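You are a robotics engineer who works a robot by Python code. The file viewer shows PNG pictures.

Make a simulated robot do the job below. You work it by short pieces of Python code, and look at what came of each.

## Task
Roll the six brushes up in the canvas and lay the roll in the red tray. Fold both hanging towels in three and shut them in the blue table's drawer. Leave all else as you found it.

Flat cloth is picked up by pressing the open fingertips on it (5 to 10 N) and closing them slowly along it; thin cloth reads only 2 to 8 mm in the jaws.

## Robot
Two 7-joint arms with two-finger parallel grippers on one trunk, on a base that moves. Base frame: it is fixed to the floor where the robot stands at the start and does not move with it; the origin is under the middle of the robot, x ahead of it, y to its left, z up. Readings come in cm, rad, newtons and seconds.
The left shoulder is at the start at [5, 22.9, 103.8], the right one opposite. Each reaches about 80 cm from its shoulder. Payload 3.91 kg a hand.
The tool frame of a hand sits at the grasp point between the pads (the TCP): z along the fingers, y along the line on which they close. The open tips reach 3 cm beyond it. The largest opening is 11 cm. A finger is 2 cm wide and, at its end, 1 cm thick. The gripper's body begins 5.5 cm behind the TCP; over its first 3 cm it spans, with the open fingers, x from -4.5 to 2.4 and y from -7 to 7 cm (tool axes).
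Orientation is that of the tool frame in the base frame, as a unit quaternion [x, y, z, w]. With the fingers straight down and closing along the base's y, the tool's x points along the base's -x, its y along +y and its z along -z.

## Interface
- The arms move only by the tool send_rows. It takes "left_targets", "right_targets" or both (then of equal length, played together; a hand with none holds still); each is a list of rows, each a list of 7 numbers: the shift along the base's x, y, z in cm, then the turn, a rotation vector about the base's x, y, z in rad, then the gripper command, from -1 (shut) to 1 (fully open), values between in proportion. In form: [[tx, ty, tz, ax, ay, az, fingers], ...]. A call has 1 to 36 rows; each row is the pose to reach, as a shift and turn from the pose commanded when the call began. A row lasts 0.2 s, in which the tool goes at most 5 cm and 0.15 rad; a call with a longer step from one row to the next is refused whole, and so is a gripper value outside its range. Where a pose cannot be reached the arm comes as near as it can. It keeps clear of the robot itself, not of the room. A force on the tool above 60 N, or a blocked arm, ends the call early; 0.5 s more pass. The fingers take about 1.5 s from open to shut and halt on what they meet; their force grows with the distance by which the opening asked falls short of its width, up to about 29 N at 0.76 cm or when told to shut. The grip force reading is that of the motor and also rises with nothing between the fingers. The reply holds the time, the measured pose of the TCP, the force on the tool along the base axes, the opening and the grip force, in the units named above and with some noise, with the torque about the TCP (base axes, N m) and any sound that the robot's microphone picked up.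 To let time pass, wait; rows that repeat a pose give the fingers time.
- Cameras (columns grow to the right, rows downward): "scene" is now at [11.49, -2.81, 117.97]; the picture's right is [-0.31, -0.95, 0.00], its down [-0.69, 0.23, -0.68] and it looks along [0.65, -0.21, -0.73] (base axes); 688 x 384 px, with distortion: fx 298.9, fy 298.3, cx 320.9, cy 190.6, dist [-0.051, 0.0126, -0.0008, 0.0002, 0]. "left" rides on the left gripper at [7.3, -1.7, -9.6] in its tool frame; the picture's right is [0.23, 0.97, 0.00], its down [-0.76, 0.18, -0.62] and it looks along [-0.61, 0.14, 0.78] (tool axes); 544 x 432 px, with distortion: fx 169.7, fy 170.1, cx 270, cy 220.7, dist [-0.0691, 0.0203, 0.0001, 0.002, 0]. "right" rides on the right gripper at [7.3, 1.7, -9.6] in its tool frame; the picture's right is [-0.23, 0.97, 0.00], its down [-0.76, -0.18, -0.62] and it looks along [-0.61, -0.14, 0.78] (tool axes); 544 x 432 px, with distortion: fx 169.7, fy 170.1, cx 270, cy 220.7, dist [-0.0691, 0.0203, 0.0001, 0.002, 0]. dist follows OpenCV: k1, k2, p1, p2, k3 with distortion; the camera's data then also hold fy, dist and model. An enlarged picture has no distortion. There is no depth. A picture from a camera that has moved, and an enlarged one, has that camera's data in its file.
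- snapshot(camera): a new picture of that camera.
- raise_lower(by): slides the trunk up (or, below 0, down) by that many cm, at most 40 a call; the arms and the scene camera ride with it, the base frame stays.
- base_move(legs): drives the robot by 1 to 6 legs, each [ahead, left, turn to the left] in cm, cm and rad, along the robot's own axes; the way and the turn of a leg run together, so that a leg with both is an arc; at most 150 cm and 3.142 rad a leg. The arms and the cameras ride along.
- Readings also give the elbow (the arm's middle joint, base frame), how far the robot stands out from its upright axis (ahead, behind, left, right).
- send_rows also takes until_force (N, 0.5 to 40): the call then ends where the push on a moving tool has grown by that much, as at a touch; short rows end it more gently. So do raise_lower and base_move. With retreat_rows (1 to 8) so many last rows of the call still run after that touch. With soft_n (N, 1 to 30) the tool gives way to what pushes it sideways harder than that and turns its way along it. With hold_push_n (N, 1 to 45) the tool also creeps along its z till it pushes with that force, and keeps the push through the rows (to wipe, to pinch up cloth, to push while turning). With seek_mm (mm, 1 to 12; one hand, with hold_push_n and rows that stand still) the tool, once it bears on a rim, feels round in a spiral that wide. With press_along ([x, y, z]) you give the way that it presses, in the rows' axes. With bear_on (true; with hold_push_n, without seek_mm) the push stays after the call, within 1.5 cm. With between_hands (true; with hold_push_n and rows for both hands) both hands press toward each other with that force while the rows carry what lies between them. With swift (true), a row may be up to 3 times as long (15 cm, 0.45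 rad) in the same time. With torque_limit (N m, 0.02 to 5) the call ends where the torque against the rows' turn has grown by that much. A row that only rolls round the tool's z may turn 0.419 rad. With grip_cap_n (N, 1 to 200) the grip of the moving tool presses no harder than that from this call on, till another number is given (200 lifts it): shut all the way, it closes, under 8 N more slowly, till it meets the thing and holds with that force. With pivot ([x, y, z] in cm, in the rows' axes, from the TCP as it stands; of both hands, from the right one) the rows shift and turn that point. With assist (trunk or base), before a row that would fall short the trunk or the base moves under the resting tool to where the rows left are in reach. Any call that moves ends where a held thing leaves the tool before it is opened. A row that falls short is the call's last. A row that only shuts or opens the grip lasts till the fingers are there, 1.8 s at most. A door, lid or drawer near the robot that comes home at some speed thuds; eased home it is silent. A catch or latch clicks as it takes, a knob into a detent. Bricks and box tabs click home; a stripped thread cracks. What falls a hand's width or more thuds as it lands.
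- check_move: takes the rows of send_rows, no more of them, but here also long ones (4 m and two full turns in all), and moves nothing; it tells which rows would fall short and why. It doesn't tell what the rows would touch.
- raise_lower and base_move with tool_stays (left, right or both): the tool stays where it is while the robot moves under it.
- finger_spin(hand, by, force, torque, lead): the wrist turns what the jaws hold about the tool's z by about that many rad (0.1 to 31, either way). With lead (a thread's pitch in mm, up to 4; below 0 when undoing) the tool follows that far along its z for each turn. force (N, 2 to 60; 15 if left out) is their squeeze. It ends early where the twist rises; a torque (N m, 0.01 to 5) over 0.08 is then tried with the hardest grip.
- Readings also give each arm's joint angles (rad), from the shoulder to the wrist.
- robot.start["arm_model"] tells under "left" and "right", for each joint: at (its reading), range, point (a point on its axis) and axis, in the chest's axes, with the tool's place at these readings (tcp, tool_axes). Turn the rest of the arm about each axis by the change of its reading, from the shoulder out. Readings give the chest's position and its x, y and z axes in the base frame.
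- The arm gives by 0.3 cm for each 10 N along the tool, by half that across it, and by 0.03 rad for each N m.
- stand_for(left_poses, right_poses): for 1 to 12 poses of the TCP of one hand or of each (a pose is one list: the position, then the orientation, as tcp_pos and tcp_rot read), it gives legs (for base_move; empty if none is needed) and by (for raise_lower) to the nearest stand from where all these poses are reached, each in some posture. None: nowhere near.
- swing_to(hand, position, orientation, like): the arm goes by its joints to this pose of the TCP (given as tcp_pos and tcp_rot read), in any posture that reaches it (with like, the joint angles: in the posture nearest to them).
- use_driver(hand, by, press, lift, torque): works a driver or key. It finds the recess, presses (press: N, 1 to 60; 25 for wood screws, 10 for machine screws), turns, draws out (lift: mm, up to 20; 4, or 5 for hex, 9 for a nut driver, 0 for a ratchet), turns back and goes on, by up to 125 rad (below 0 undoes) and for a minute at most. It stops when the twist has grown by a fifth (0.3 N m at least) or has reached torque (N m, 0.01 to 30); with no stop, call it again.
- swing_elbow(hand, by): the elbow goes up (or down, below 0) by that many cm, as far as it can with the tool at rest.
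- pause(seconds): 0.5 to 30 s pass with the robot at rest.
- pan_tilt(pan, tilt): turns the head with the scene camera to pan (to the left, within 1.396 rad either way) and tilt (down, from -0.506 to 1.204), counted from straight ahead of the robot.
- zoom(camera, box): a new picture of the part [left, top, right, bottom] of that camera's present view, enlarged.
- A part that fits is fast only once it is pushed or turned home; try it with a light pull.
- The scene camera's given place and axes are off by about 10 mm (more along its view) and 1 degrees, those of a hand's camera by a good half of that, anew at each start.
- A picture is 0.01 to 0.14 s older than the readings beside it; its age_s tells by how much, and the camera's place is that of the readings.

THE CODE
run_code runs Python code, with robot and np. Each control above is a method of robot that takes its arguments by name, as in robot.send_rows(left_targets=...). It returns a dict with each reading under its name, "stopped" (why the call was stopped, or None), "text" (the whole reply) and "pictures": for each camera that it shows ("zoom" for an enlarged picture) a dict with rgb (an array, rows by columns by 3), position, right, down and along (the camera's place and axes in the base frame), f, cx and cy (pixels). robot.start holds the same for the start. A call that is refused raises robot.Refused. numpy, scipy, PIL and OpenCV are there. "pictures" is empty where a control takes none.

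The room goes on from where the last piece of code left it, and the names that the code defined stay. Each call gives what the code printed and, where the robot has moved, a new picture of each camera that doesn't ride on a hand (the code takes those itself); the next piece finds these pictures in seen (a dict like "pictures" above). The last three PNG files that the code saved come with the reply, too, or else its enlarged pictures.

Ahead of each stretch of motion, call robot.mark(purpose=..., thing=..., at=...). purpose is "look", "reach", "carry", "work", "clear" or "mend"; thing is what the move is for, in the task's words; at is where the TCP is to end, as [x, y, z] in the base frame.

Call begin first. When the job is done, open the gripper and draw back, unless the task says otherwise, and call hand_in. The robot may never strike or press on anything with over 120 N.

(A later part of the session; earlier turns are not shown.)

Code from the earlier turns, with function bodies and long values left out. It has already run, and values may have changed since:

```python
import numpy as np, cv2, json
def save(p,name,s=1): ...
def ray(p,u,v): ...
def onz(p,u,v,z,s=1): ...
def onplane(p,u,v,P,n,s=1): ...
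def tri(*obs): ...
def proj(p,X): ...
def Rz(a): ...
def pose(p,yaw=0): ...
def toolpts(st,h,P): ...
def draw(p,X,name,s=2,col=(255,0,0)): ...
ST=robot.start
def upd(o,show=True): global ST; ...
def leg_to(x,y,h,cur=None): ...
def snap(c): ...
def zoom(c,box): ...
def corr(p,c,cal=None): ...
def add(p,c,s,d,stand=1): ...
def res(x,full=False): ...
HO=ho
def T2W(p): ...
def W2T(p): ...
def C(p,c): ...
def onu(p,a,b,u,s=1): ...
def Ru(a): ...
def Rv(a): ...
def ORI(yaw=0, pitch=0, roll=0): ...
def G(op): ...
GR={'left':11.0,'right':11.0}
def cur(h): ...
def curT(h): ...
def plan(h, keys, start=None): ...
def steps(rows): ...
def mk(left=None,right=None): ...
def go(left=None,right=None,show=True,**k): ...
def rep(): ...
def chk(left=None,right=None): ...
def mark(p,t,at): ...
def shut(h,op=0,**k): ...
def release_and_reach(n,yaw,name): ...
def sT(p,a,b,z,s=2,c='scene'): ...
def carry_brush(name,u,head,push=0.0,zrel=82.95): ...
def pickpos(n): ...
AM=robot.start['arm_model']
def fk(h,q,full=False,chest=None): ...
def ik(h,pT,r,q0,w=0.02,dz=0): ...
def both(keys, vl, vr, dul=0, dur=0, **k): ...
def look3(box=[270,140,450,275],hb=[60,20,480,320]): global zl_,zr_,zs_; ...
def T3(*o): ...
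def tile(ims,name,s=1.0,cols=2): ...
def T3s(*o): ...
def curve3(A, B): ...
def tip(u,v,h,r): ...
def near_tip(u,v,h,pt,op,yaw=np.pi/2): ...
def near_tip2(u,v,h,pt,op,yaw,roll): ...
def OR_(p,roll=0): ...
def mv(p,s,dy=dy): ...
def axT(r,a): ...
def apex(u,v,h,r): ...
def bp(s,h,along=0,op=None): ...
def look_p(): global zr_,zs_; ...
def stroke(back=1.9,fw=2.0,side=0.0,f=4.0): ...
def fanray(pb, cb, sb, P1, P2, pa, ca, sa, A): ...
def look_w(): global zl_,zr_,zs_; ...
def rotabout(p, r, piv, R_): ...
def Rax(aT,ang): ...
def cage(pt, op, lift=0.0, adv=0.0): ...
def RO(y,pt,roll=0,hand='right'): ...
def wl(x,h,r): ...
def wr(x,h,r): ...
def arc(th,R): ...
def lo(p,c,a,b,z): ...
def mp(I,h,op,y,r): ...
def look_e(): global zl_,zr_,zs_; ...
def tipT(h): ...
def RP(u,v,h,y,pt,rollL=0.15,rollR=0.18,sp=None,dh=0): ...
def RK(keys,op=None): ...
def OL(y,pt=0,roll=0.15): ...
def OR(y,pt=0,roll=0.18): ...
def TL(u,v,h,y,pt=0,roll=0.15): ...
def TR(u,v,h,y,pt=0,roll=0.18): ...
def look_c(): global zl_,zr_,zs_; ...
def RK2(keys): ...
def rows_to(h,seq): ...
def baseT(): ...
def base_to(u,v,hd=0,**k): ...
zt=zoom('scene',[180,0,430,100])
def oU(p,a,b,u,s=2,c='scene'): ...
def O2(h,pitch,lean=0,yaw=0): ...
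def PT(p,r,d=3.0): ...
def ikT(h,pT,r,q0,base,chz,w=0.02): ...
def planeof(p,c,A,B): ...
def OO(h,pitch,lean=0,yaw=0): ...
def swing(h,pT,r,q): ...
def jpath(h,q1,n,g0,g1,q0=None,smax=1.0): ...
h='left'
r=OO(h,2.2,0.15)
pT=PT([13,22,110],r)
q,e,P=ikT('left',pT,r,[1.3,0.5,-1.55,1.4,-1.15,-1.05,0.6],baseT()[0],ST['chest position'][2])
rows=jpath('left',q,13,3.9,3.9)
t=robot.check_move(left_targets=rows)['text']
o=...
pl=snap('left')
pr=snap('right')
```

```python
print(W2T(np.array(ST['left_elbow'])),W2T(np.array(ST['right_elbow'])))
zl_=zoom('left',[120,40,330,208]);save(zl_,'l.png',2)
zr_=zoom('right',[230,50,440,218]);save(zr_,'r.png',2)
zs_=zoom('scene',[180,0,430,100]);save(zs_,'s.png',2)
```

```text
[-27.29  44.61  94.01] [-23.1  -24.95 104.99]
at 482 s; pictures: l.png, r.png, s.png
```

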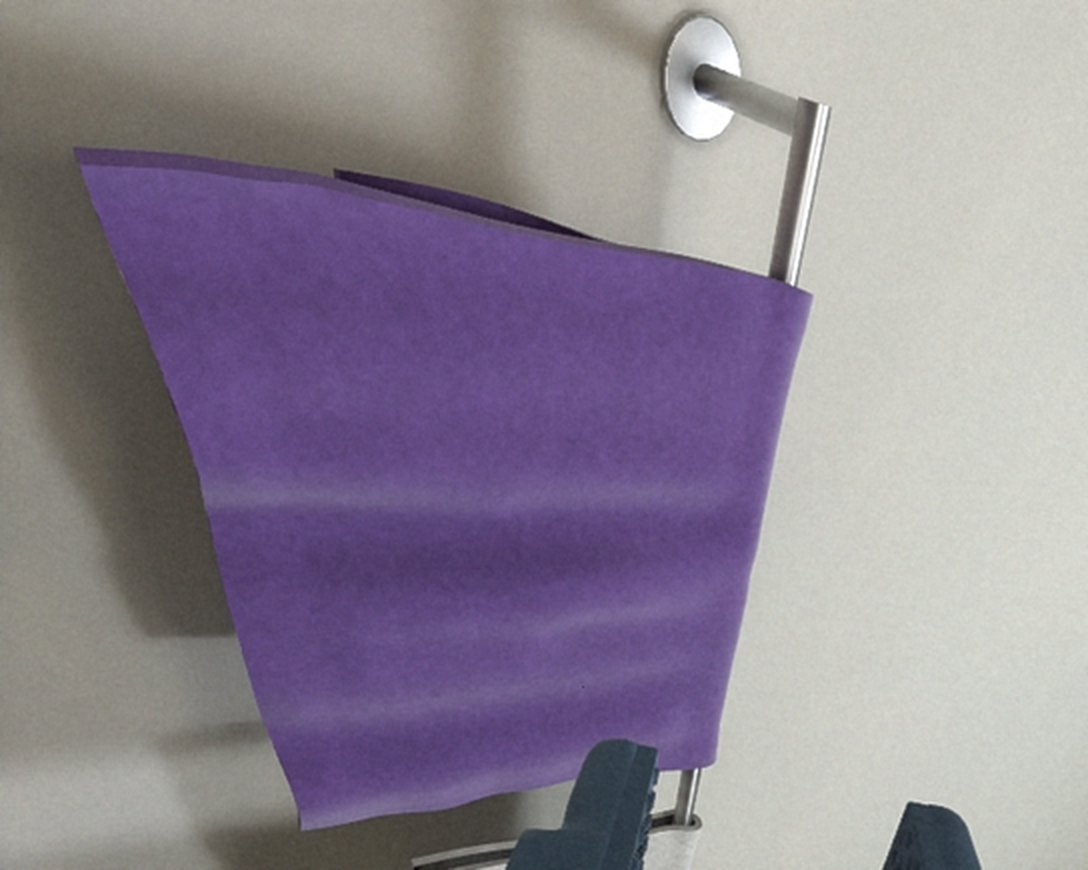

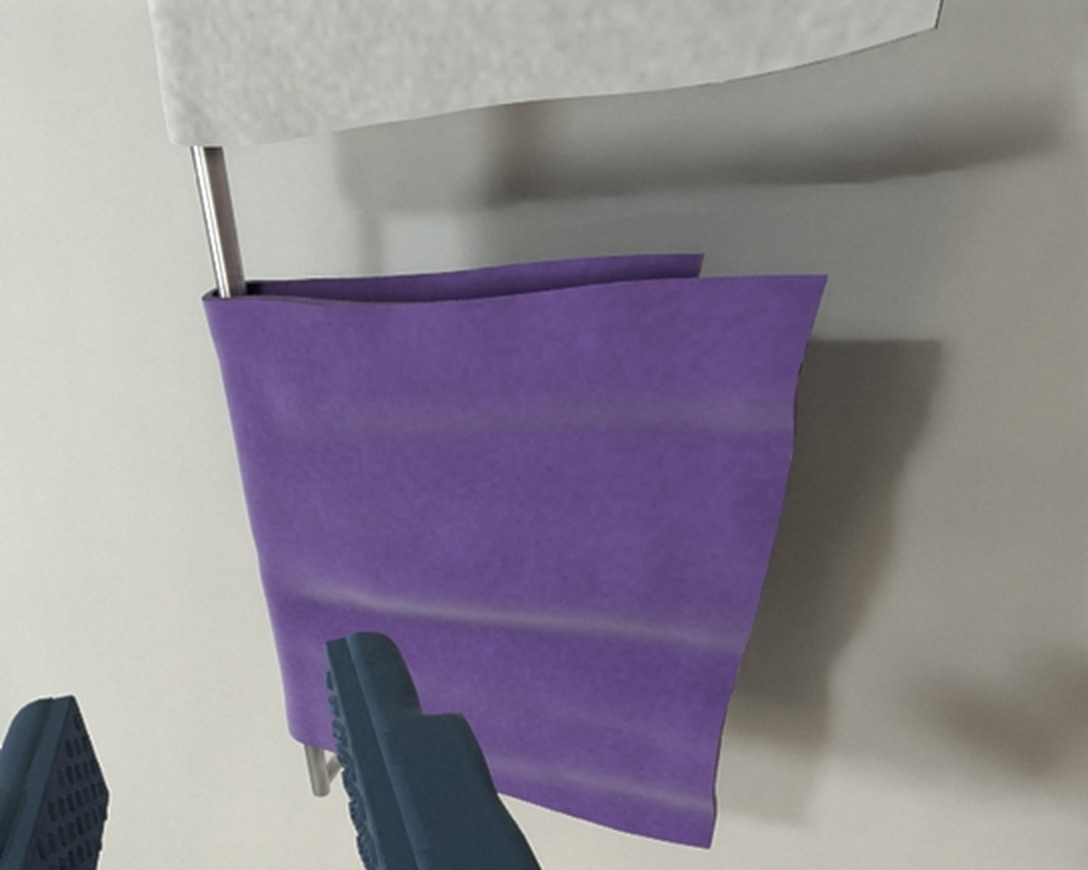

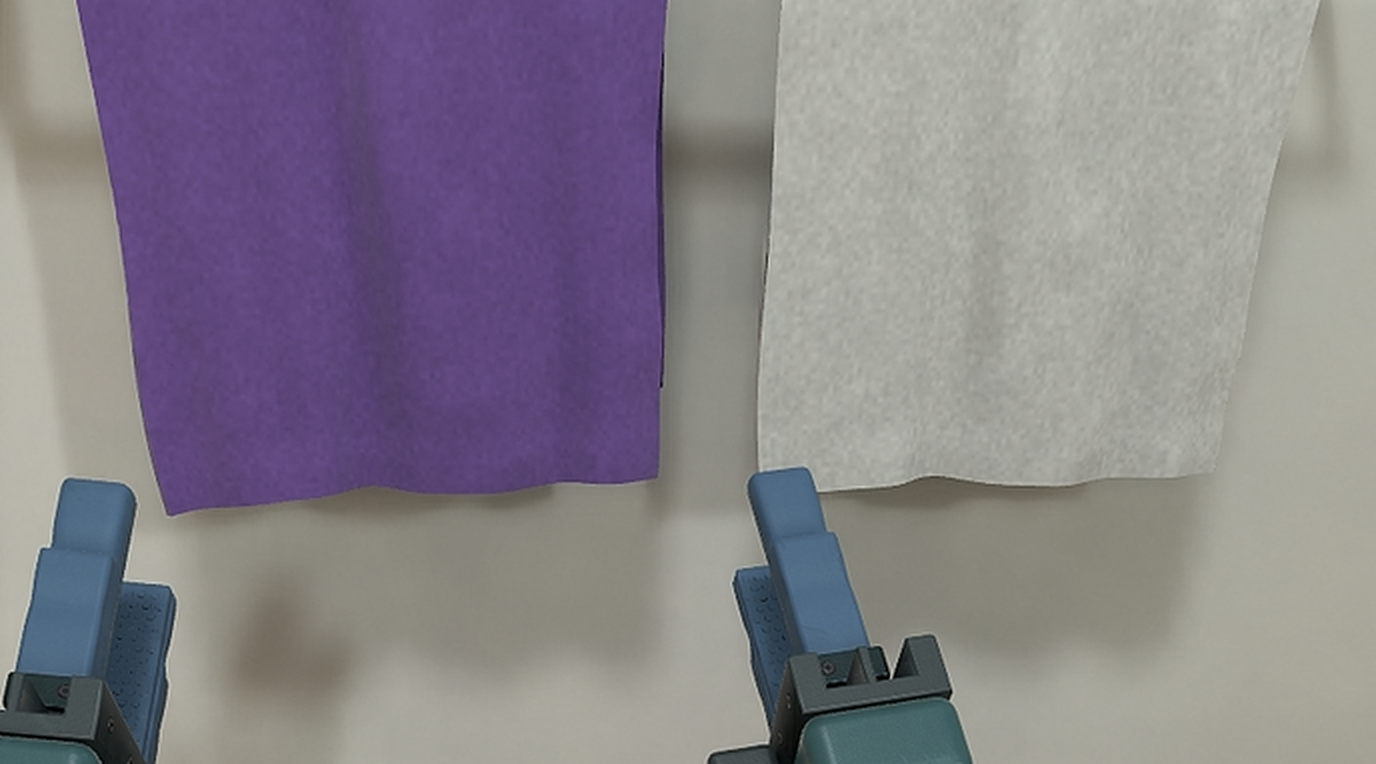

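```python
def T3n(*o):
    X_,e_=tri(*[(C(p,c),a,b,2) for p,c,a,b in o]);return W2T(X_).round(2),e_
print('front L',T3n((zl_,'left',76,152),(zr_,'right',709,848)),T3n((zl_,'left',76,152),(zr_,'right',709,848),(zs_,'scene',169,516)))
print('front R',T3n((zl_,'left',301,829),(zr_,'right',826,275)),T3n((zl_,'left',301,829),(zr_,'right',826,275),(zs_,'scene',658,478)))
print('top L',T3n((zl_,'left',812,294),(zr_,'right',289,735)))
print('top R',T3n((zl_,'left',716,762),(zr_,'right',203,297)))
print('rail end',T3n((zl_,'left',815,101),(zr_,'right',320,795)))
print('back R',T3n((zr_,'right',703,254),(zs_,'scene',662,386)),[oU(zr_,703,254,u,c='right') for u in(37.5,38.5,39.5)])
print('back L',[oU(zl_,335,170,u,c='left') for u in(37,38,39,40)])
print('white front L',T3n((zr_,'right',937,28),(zt,'scene',762,497)))
print('white back L',[oU(zl_,413,860,u,c='left') for u in(37,38,39)])
print(HO)
```

```text
front L (array([ 36.93,  24.76, 103.84]), [0.49, 0.49]) (array([ 37.1 ,  25.07, 103.96]), [0.5, 0.61, 0.46])
front R (array([ 37.34,   2.24, 105.17]), [0.22, 0.22]) (array([ 37.42,   2.42, 105.27]), [0.23, 0.34, 0.36])
top L (array([ 36.93,  24.05, 126.46]), [0.43, 0.43])
top R (array([ 36.99,   1.55, 126.7 ]), [0.33, 0.33])
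rail end (array([ 37.58,  29.15, 125.4 ]), [0.46, 0.46])
back R (array([ 40.46,   2.26, 108.85]), [0.09, 0.09]) [array([ 37.5 ,   1.54, 108.26]), array([ 38.5 ,   1.8 , 108.44]), array([ 39.5 ,   2.07, 108.62])]
back L [array([ 37.  ,  25.25, 110.18]), array([ 38.  ,  25.08, 110.42]), array([ 39.  ,  24.92, 110.65]), array([ 40.  ,  24.75, 110.89])]
white front L (array([ 38.66,  -2.47, 104.17]), [0.05, 0.05])
white back L [array([ 37.  ,  -0.86, 109.8 ]), array([ 38.  ,  -1.85, 110.03]), array([ 39.  ,  -2.84, 110.26])]
{'l': array([ 0.07, -0.16,  0.14]), 'r': array([-0.05,  0.16, -0.09])}
at 482 s; pictures: none, as the robot has not moved
```

```python
mark('reach','purple towel',curT('left'))
o=robot.raise_lower(by=-7.5,tool_stays='both');upd(o,False);rep()
print(W2T(np.array(ST['left_elbow'])),W2T(np.array(ST['right_elbow'])))
bT=baseT()[0]
for z in(64,70,76):
  for lat in(-3,-10):
    r_=OO('right',0.0,1.0)
    seq=[(np.array([-5,-5,100]),OO('right',1.2,0.15)),(np.array([-10,-5,90]),OO('right',0.4,0.15)),(np.array([-20,bT[1]+lat,z]),r_)]+[(np.array([bT[0]+d,bT[1]+lat,z]),r_) for d in range(30,6,-2)]
    t=robot.check_move(right_targets=rows_to('right',seq))['text']
    print(z,lat,t[:170])
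```

```text
t 483.3 stopped: None chest z 103.8
  left T [ 10.67  22.44 108.4 ] F [-0.25 -0.43 -4.1 ] open 3.96 grip 0.0 q [ 1.    0.41 -0.91  1.49 -1.22 -0.63  0.25]
  right T [ 10.6   0.3 108.4] F [-0.68  0.73  0.1 ] open 3.83 grip 0.1 q [ 1.48  0.53 -1.64  1.49 -0.91 -1.05  0.51]
[-25.82  44.91  89.2 ] [-22.98 -25.91 101.2 ]
64 -3 right hand would fall short: row 9, 10, 11, 12, 13, 14, 15 (row 9: the arm would meet the robot's body; short by 1.8 cm and 0.0 rad; no clear posture reaches the last pos
64 -10 right hand would fall short: row 9, 10, 11, 12, 13, 14, 15 (row 9: the arm would meet the robot's body; short by 1.8 cm and 0.0 rad; no clear posture reaches the last pos
70 -3 right hand would fall short: row 12, 13, 14, 15 (row 12: the arm would meet the robot's body; short by 2.1 cm and 0.0 rad; no clear posture reaches the last pose from her
70 -10 right hand would fall short: row 12, 13, 14, 15 (row 12: the arm would meet the robot's body; short by 2.1 cm and 0.0 rad; no clear posture reaches the last pose from her
76 -3 right hand would fall short: row 10, 11, 12, 13, 14, 15 (row 10: joint 4 at its end (1 is at the shoulder); short by 1.0 cm and 0.0 rad; no clear posture reaches the last
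76 -10 right hand would fall short: row 10, 11, 12, 13, 14, 15 (row 10: joint 4 at its end (1 is at the shoulder); short by 1.1 cm and 0.0 rad; no clear posture reaches the last
at 483 s; pictures: scene
```

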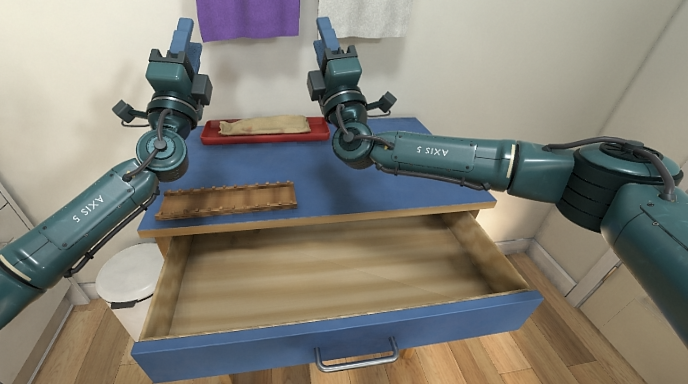

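```python
mark('reach','purple towel',curT('left')+[15.8,2.8,0])
base_to(-40.2,13.6);rep()
print(W2T(np.array(ST['left_elbow'])),W2T(np.array(ST['right_elbow'])))
pl=snap('left');pr=snap('right');save(pl,'l.png',2);save(pr,'r.png',2)
```

```text
base (array([-39.9 ,  13.58]), 0.006000000000000005) None
t 484.9 stopped: None chest z 103.84
  left T [ 26.42  25.07 108.28] F [-0.55 -0.46 -4.3 ] open 3.96 grip 0.0 q [ 1.    0.41 -0.91  1.49 -1.22 -0.63  0.25]
  right T [ 26.29   2.97 108.29] F [-0.4   0.86 -0.1 ] open 3.83 grip 0.0 q [ 1.48  0.53 -1.65  1.49 -0.92 -1.05  0.53]
[-10.12  47.52  89.19] [ -7.41 -23.22 101.21]
at 485 s; pictures: scene, l.png, r.png
```

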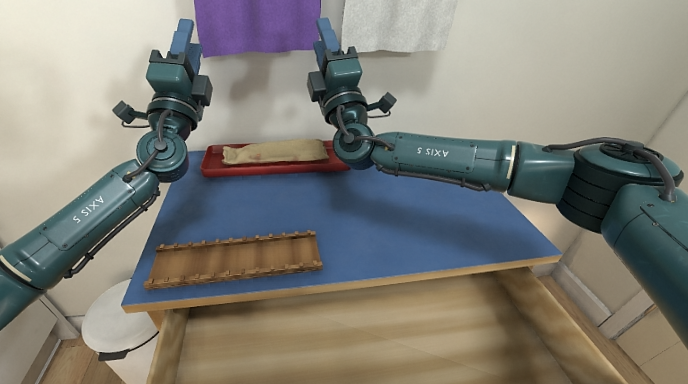

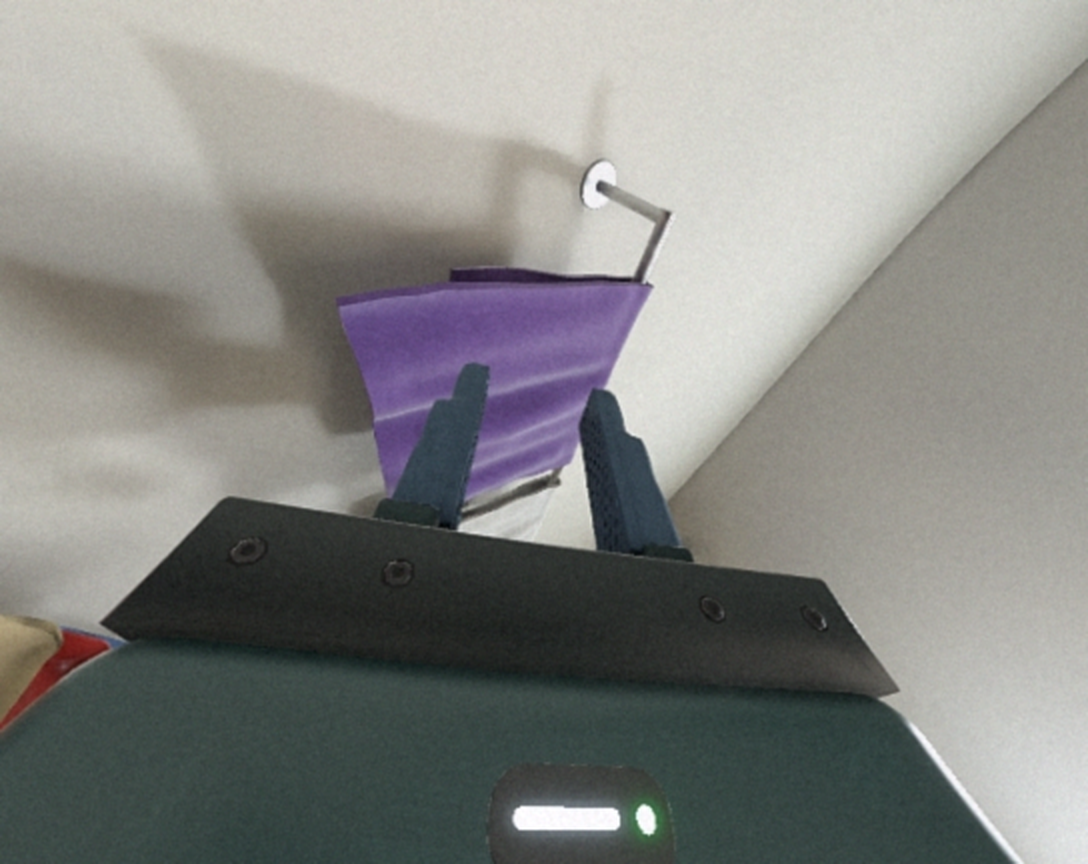

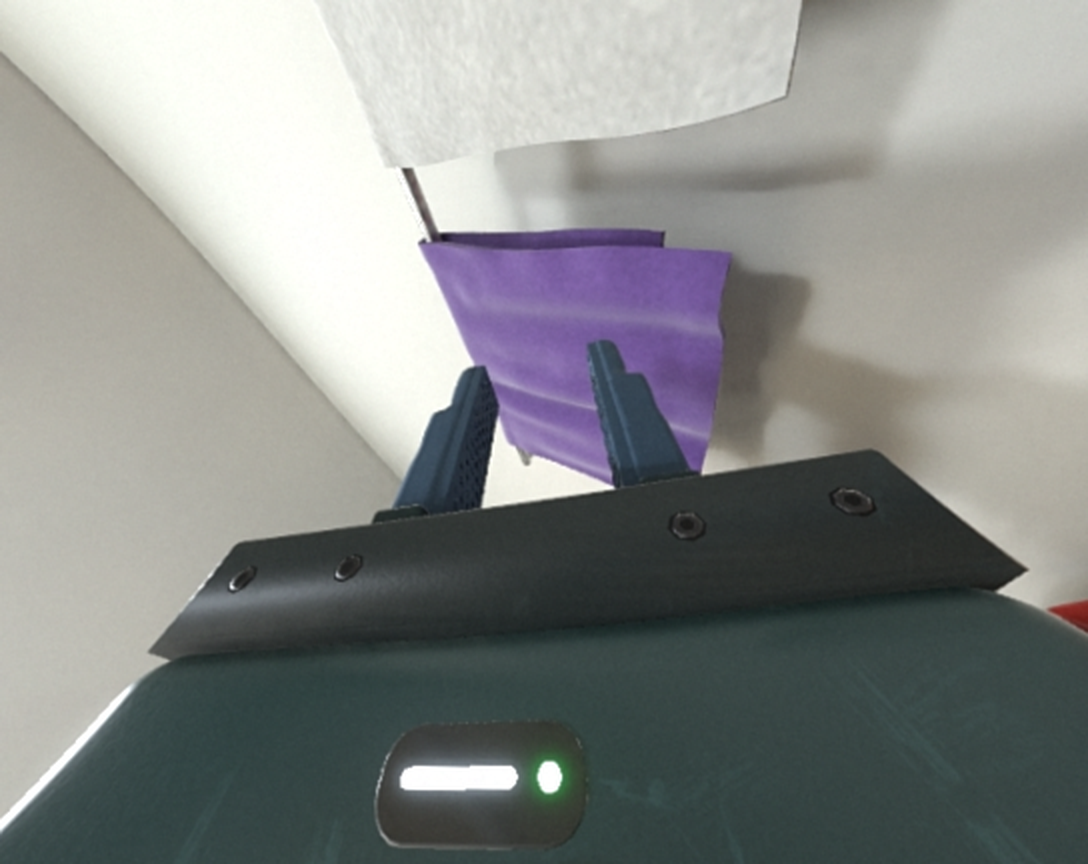

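```python
print('L',T3n((zl_,'left',76,152),(pl,'left',338,301)))
print('R',T3n((zr_,'right',826,275),(pr,'right',731,253)))
print('back L',T3n((zl_,'left',335,170),(pl,'left',451,270)))
print('back R',T3n((zr_,'right',703,254),(pr,'right',664,231)))
print('white L',T3n((zr_,'right',937,28),(pr,'right',786,96)))
ps=seen['scene']
zs2=zoom('scene',[180,0,480,100]);save(zs2,'s.png',2)
for u in(36.5,37,37.5): print(u,oU(pl,338,301,u,c='left'),oU(pr,731,253,u,c='right'))
```

```text
L (array([ 37.2 ,  24.73, 104.42]), [0.08, 0.08])
R (array([ 36.53,   1.96, 104.94]), [0.07, 0.07])
back L (array([ 39.32,  24.89, 110.78]), [0.05, 0.05])
back R (array([ 38.34,   1.72, 108.43]), [0.04, 0.04])
white L (array([ 34.07,  -3.01, 103.91]), [0.06, 0.06])
36.5 [ 36.5   25.11 104.42] [ 36.5    1.9  104.99]
37 [ 37.    24.85 104.48] [ 37.     2.1  105.07]
37.5 [ 37.5   24.59 104.54] [ 37.5    2.3  105.16]
at 485 s; pictures: s.png
```

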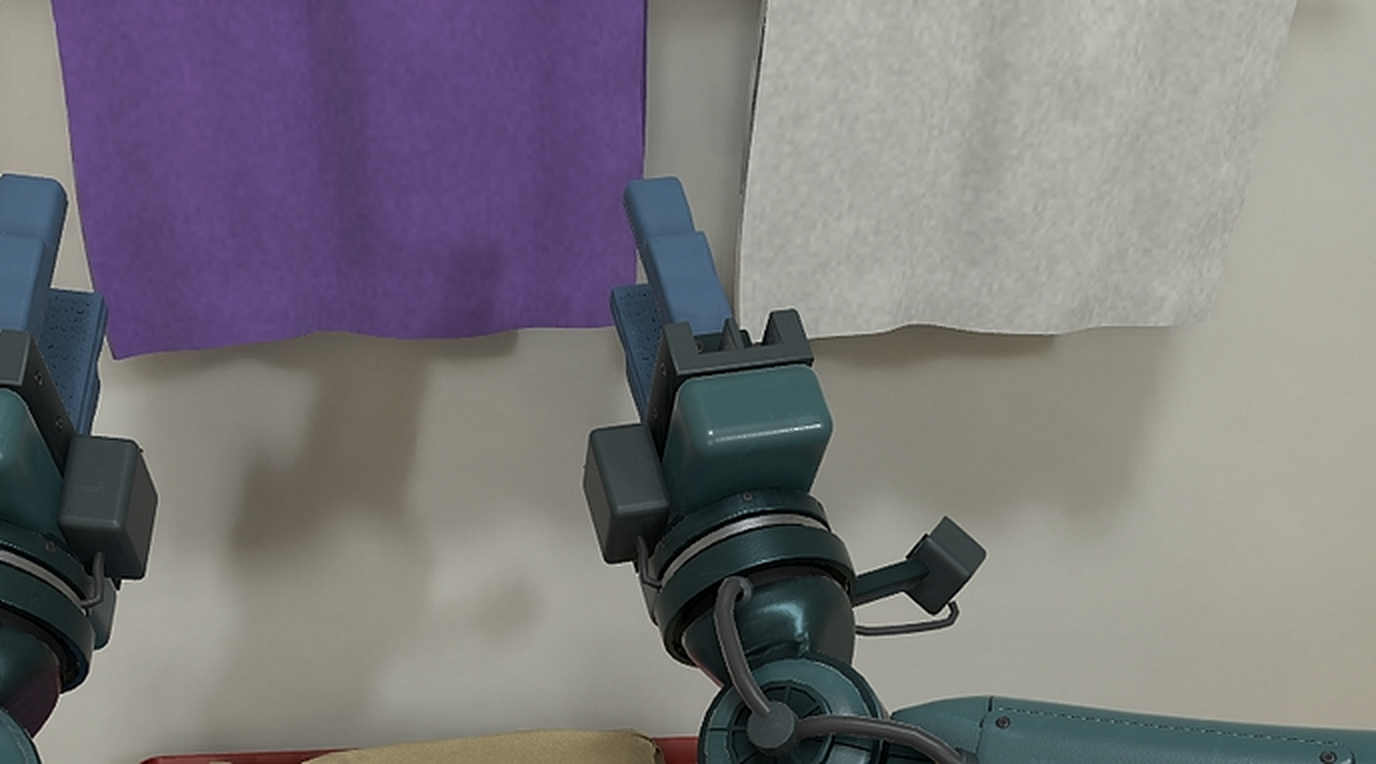

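```python
LEAN=0.1
def UPK(h,pt,w,pitch=2.3):
    r=OO(h,pitch,LEAN);n=np.array([np.cos(pitch),0,np.sin(pitch)])
    return PT(np.array(pt)-n*w/2,r),r
EL=np.array([37.1,23.5,104.4]);ER=np.array([36.8,3.35,105.0])
def seqU(h,E): return [(5,*UPK(h,E+[-4.0,0,2.0],4.6),4.6),(3,*UPK(h,E+[-0.8,0,2.1],4.6),4.6),(2,*UPK(h,E+[-0.1,0,2.7],4.6),4.6)]
L,Rr=seqU('left',EL),seqU('right',ER)
for k in L:
    q,e,P=ikT('left',k[1],k[2],ST['left_joint angles'],baseT()[0],ST['chest position'][2]);print(q.round(2),e,P[3].round(1),P[5].round(1))
chk(left=L,right=Rr)
```

```text
[ 1.14  0.22 -1.15  0.93 -1.61 -0.86  0.82] 0.0 [-7.1 41.7 91.6] [18.3 25.7 90.1]
[ 1.24  0.1  -1.25  0.62 -1.66 -0.89  1.03] 0.0 [-5.7 37.9 94.3] [21.5 25.7 90.2]
[ 1.27  0.07 -1.27  0.54 -1.66 -0.89  1.08] 0.0 [-5.4 36.9 95.1] [22.2 25.7 90.8]
left_targets 10 (np.float64(2.27), np.float64(0.022))
right_targets 10 (np.float64(2.07), np.float64(0.023))
every row is in reach
at 485 s; pictures: scene
```

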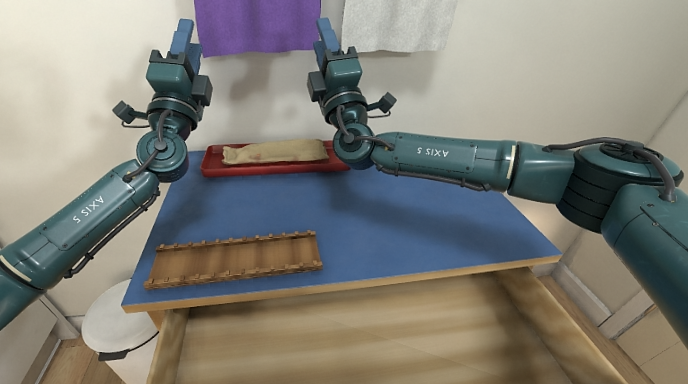

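```python
mark('reach','purple towel',L[-1][1])
go(left=L,right=Rr)
zl_=zoom('left',[180,90,360,234]);save(zl_,'l.png',2)
zr_=zoom('right',[180,90,360,234]);save(zr_,'r.png',2)
zs_=zoom('scene',[170,0,370,100]);save(zs_,'s.png',2)
```

```text
t 488.0 stopped: None chest z 103.85
  left T [ 36.25  23.85 103.3 ] F [-0.33 -0.64 -3.9 ] open 4.56 grip 0.0 q [ 1.23  0.07 -1.14  0.56 -1.79 -0.86  1.08]
  right T [ 35.95   3.13 104.01] F [-0.5   0.85 -0.3 ] open 4.63 grip 0.2 q [ 1.4   0.15 -1.69  0.66 -1.23 -1.01  1.03]
at 488 s; pictures: scene, l.png, r.png, s.png
```

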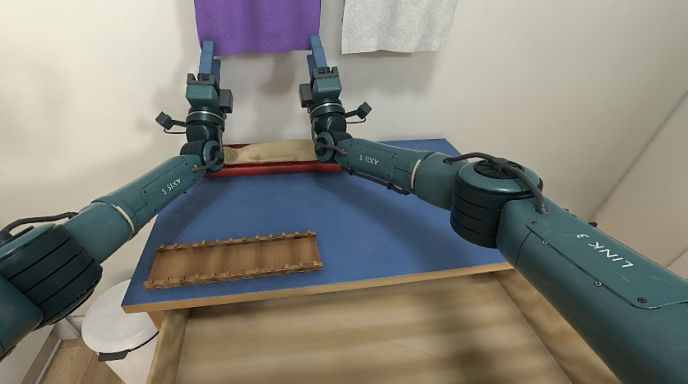

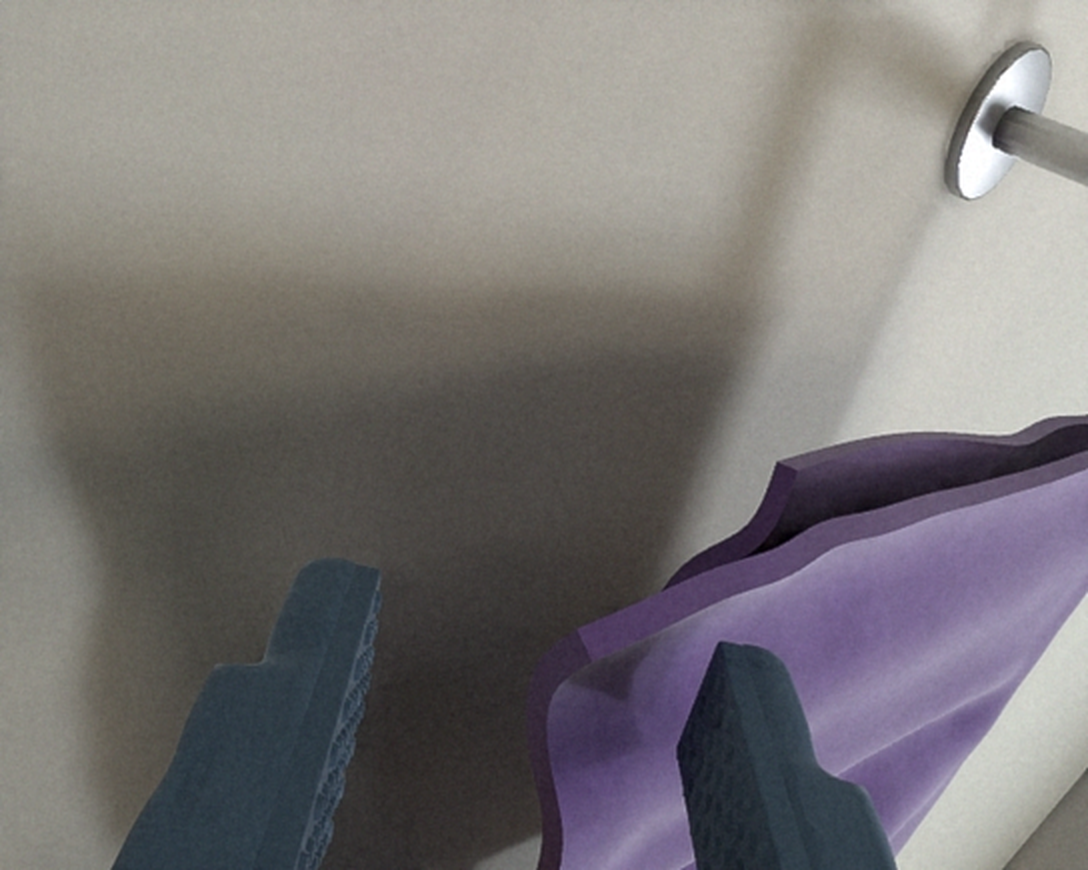

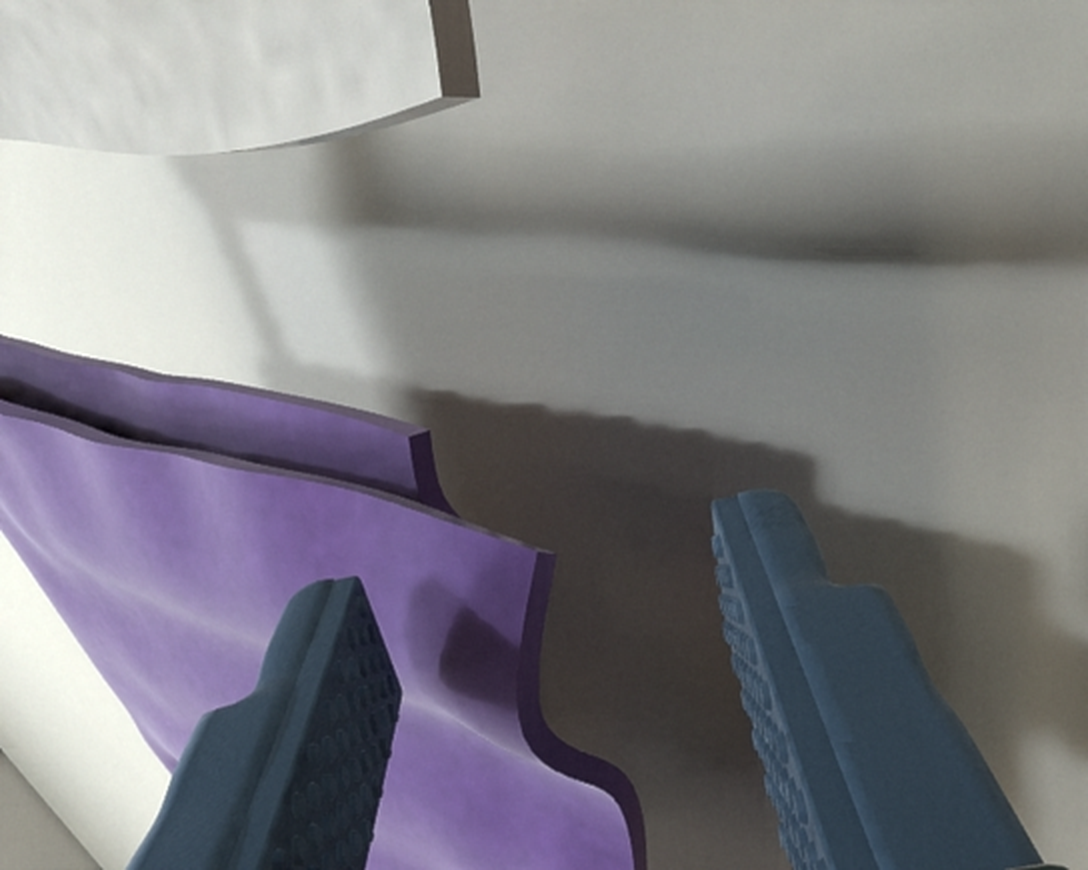

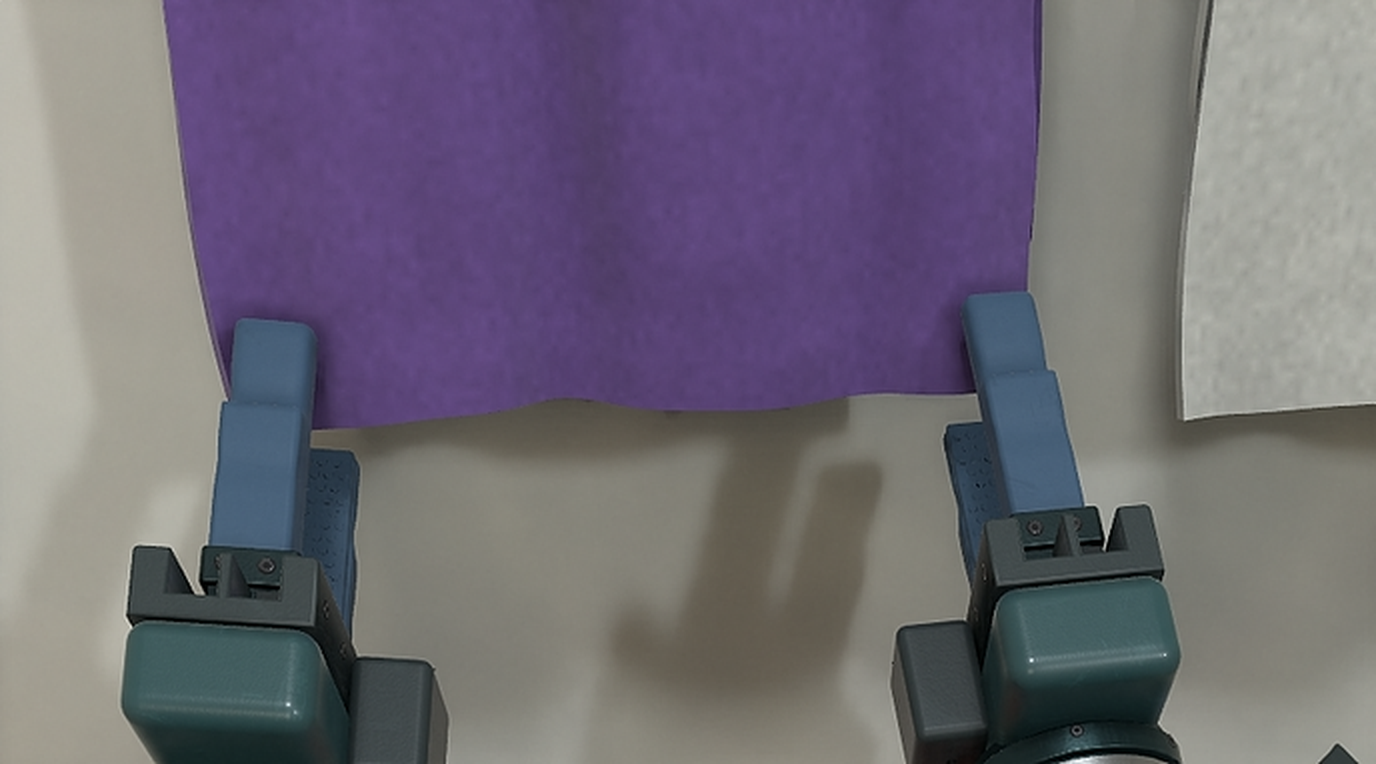

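```python
for h,z_,p_,A,B in(('left',zl_,pl,(585,643),(338,301)),('right',zr_,pr,(546,552),(731,253))):
    X,e=T3n((z_,h,*A),(p_,h,*B));p,r=cur(h);print(h,X,e,'tool',r.inv().apply(T2W(X)-p).round(2))
print(T3n((zr_,'right',420,432),(pr,'right',664,231)),T3n((zr_,'right',462,97),(pr,'right',786,96)))
```

```text
left [ 37.11  24.85 104.51] [0.06, 0.06] tool [1.15 0.32 1.33]
right [ 37.8    2.41 105.21] [0.01, 0.01] tool [0.94 0.33 2.09]
(array([ 39.16,   1.97, 108.73]), [0.0, 0.0]) (array([ 37.29,  -2.54, 104.32]), [0.05, 0.05])
at 488 s; pictures: none, as the robot has not moved
```

```python
n_=np.array([np.cos(2.3),0,np.sin(2.3)]);z_t=np.array([np.sin(2.3),0,-np.cos(2.3)])
pl0,pr0=curT('left'),curT('right')
L=[(2,pl0+0.35*z_t+0.3*n_,None,3.8),(4,pl0+0.35*z_t+1.3*n_,None,1.4),(1,pl0+0.35*z_t+1.6*n_,None,0)]
Rr=[(2,pr0+1.0*z_t+0.3*n_+[0,0.15,0],None,3.8),(4,pr0+1.0*z_t+1.3*n_+[0,0.15,0],None,1.4),(1,pr0+1.0*z_t+1.6*n_+[0,0.15,0],None,0)]
go(left=L,right=Rr)
zl_=zoom('left',[200,120,340,232]);save(zl_,'l.png',2)
zr_=zoom('right',[200,120,340,232]);save(zr_,'r.png',2)
zs_=zoom('scene',[170,0,370,100]);save(zs_,'s.png',2)
```

```text
t 490.0 stopped: None chest z 103.85
  left T [ 35.43  23.87 104.76] F [-0.42 -0.75 -4.2 ] open 0.29 grip 29.0 q [ 1.21  0.12 -1.1   0.7  -1.75 -0.81  0.97]
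  right T [ 35.63   3.29 105.93] F [-0.25  0.48  0.1 ] open 0.43 grip 5.1 q [ 1.42  0.18 -1.66  0.73 -1.2  -0.99  0.97]
at 490 s; pictures: scene, l.png, r.png, s.png
```

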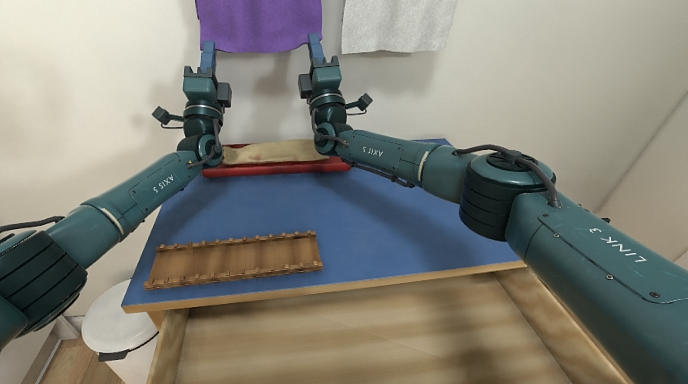

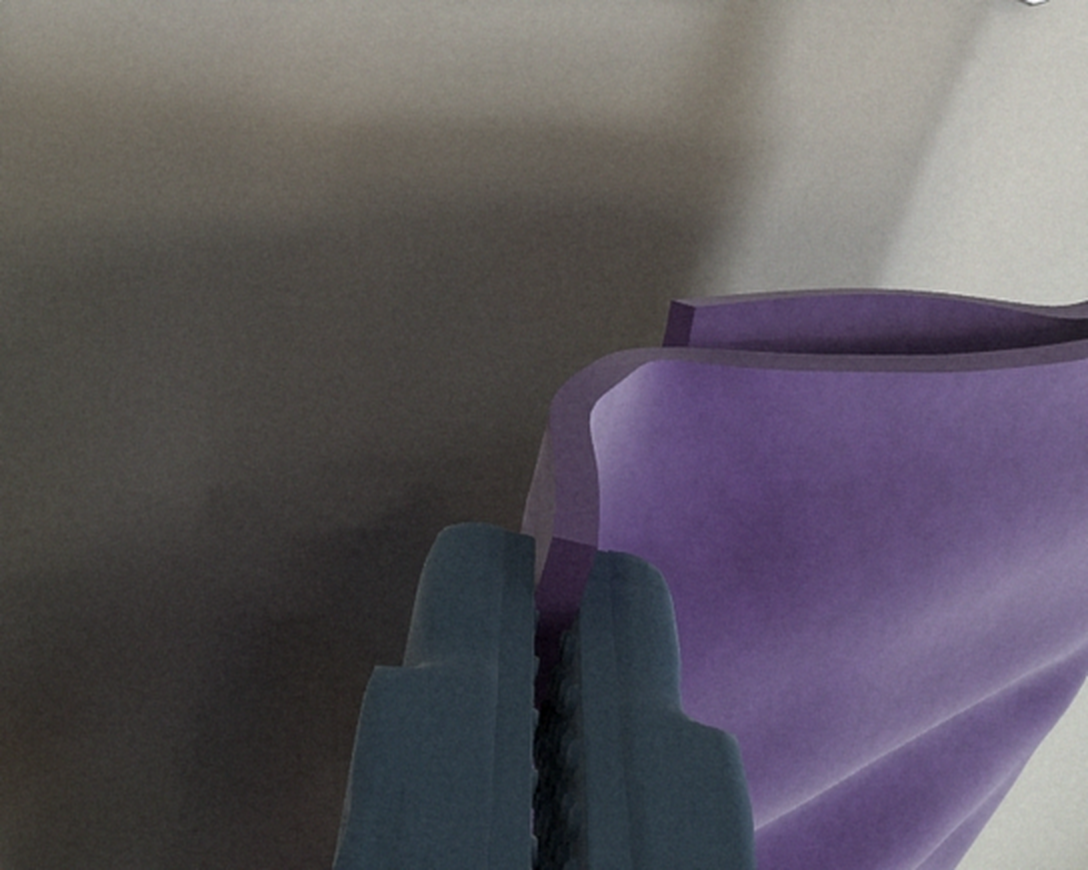

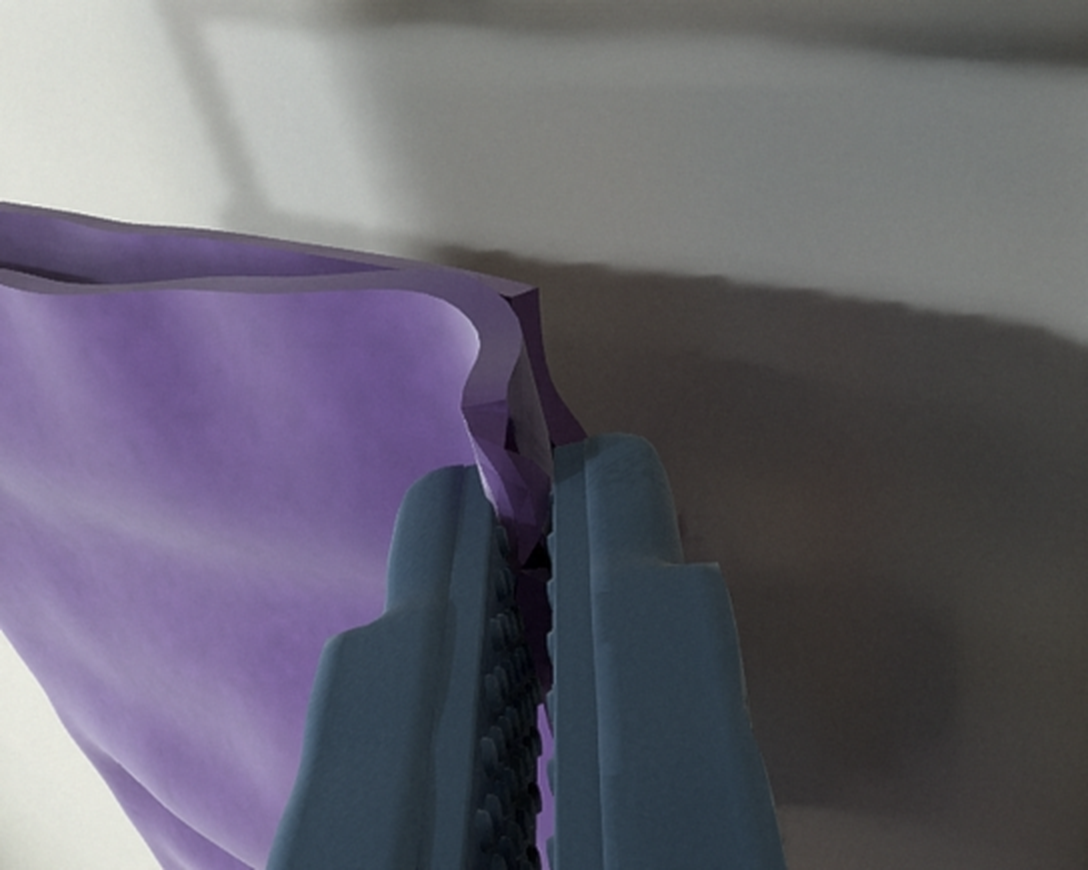

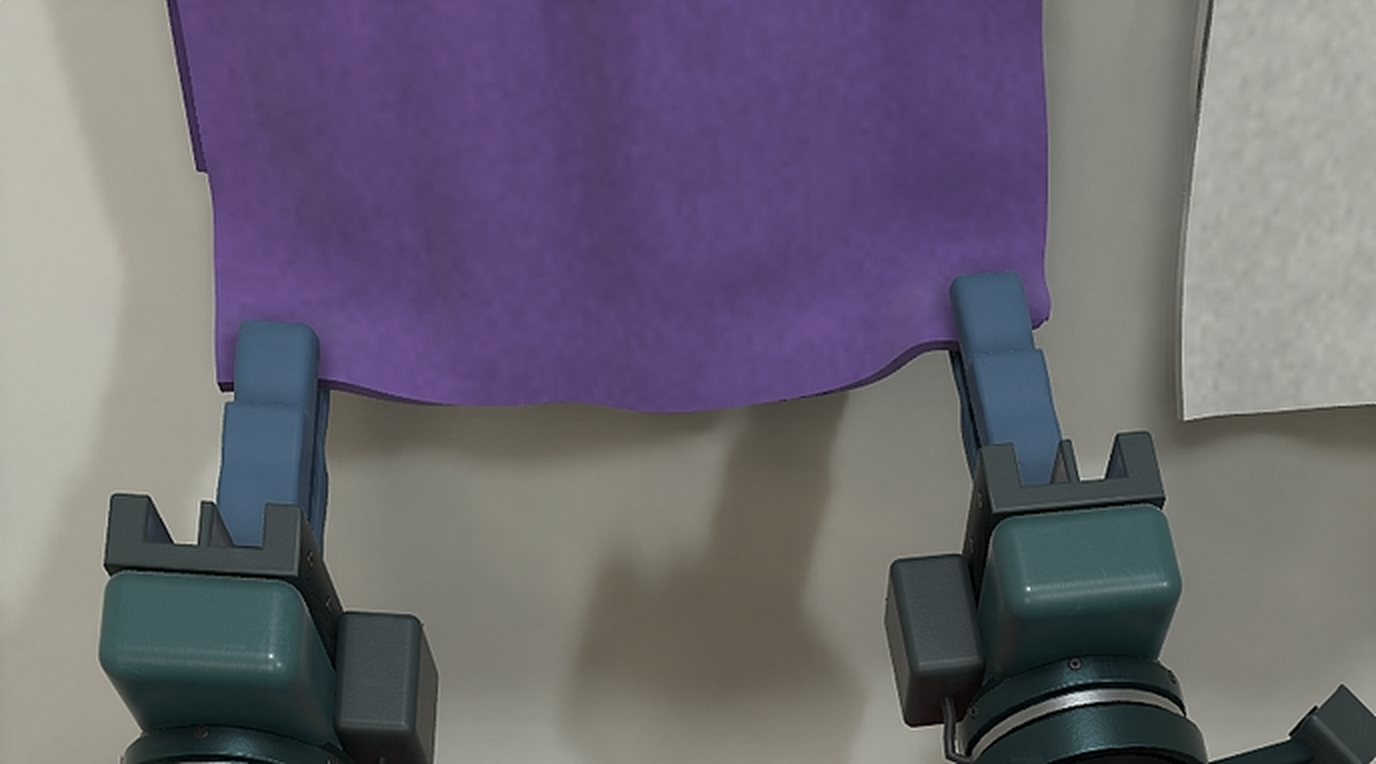

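```python
o=robot.snapshot(camera='right');print({k:o.get(k) for k in('time_s','right_opening','right_grasp_force')})
o=shut('right');rep()
zr_=zoom('right',[200,120,340,232]);save(zr_,'r.png',2)
```

```text
{'time_s': None, 'right_opening': None, 'right_grasp_force': None}
t 490.4 stopped: None chest z 103.85
  left T [ 35.44  23.86 104.76] F [-0.24 -0.53 -4.4 ] open 0.29 grip 28.6 q [ 1.21  0.12 -1.1   0.7  -1.75 -0.81  0.97]
  right T [ 35.64   3.27 105.92] F [-0.26  0.57 -0.1 ] open 0.43 grip 4.9 q [ 1.42  0.18 -1.66  0.73 -1.2  -0.99  0.97]
at 490 s; pictures: scene, r.png
```

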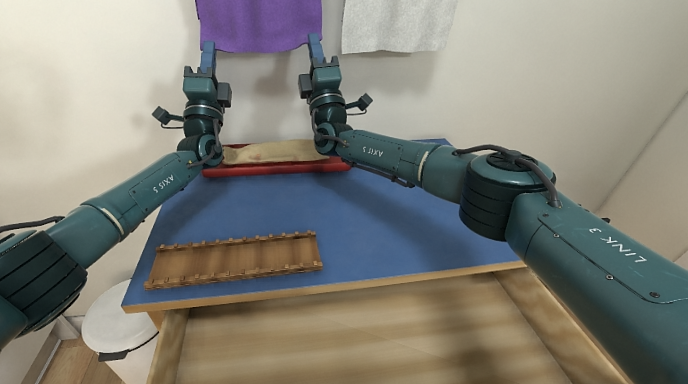

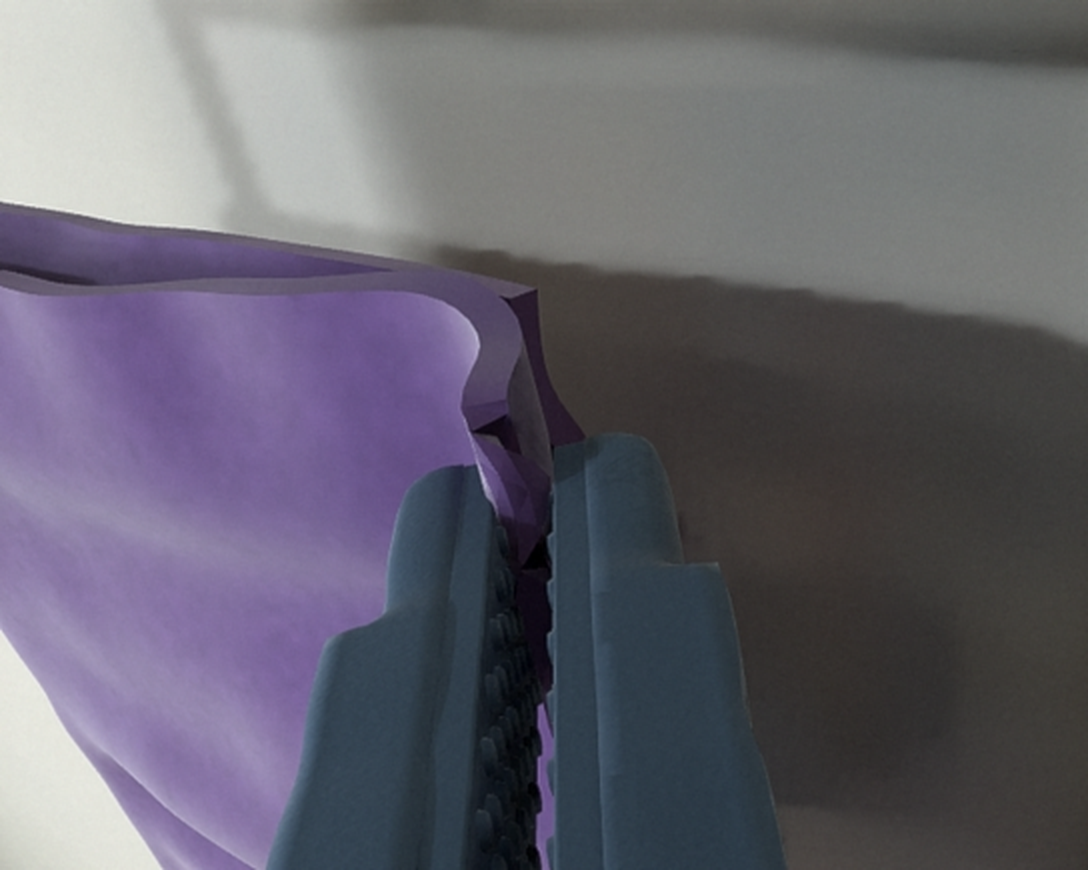

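```python
pr1=curT('right')
mark('mend','purple towel',pr1)
go(right=[(1,pr1-0.3*n_,None,2.6),(2,pr1-1.0*n_+0.1*z_t,None,2.6)])
zr_=zoom('right',[200,120,340,232]);save(zr_,'r.png',2)
```

```text
t 491.3 stopped: None chest z 103.82
  left T [ 35.44  23.85 104.77] F [-0.44 -0.55 -4.3 ] open 0.29 grip 28.8 q [ 1.21  0.12 -1.1   0.7  -1.75 -0.81  0.97]
  right T [ 36.38   3.22 105.17] F [-0.47  0.65  0.  ] open 2.62 grip 0.1 q [ 1.41  0.13 -1.68  0.63 -1.23 -0.99  1.04]
at 492 s; pictures: scene, r.png
```

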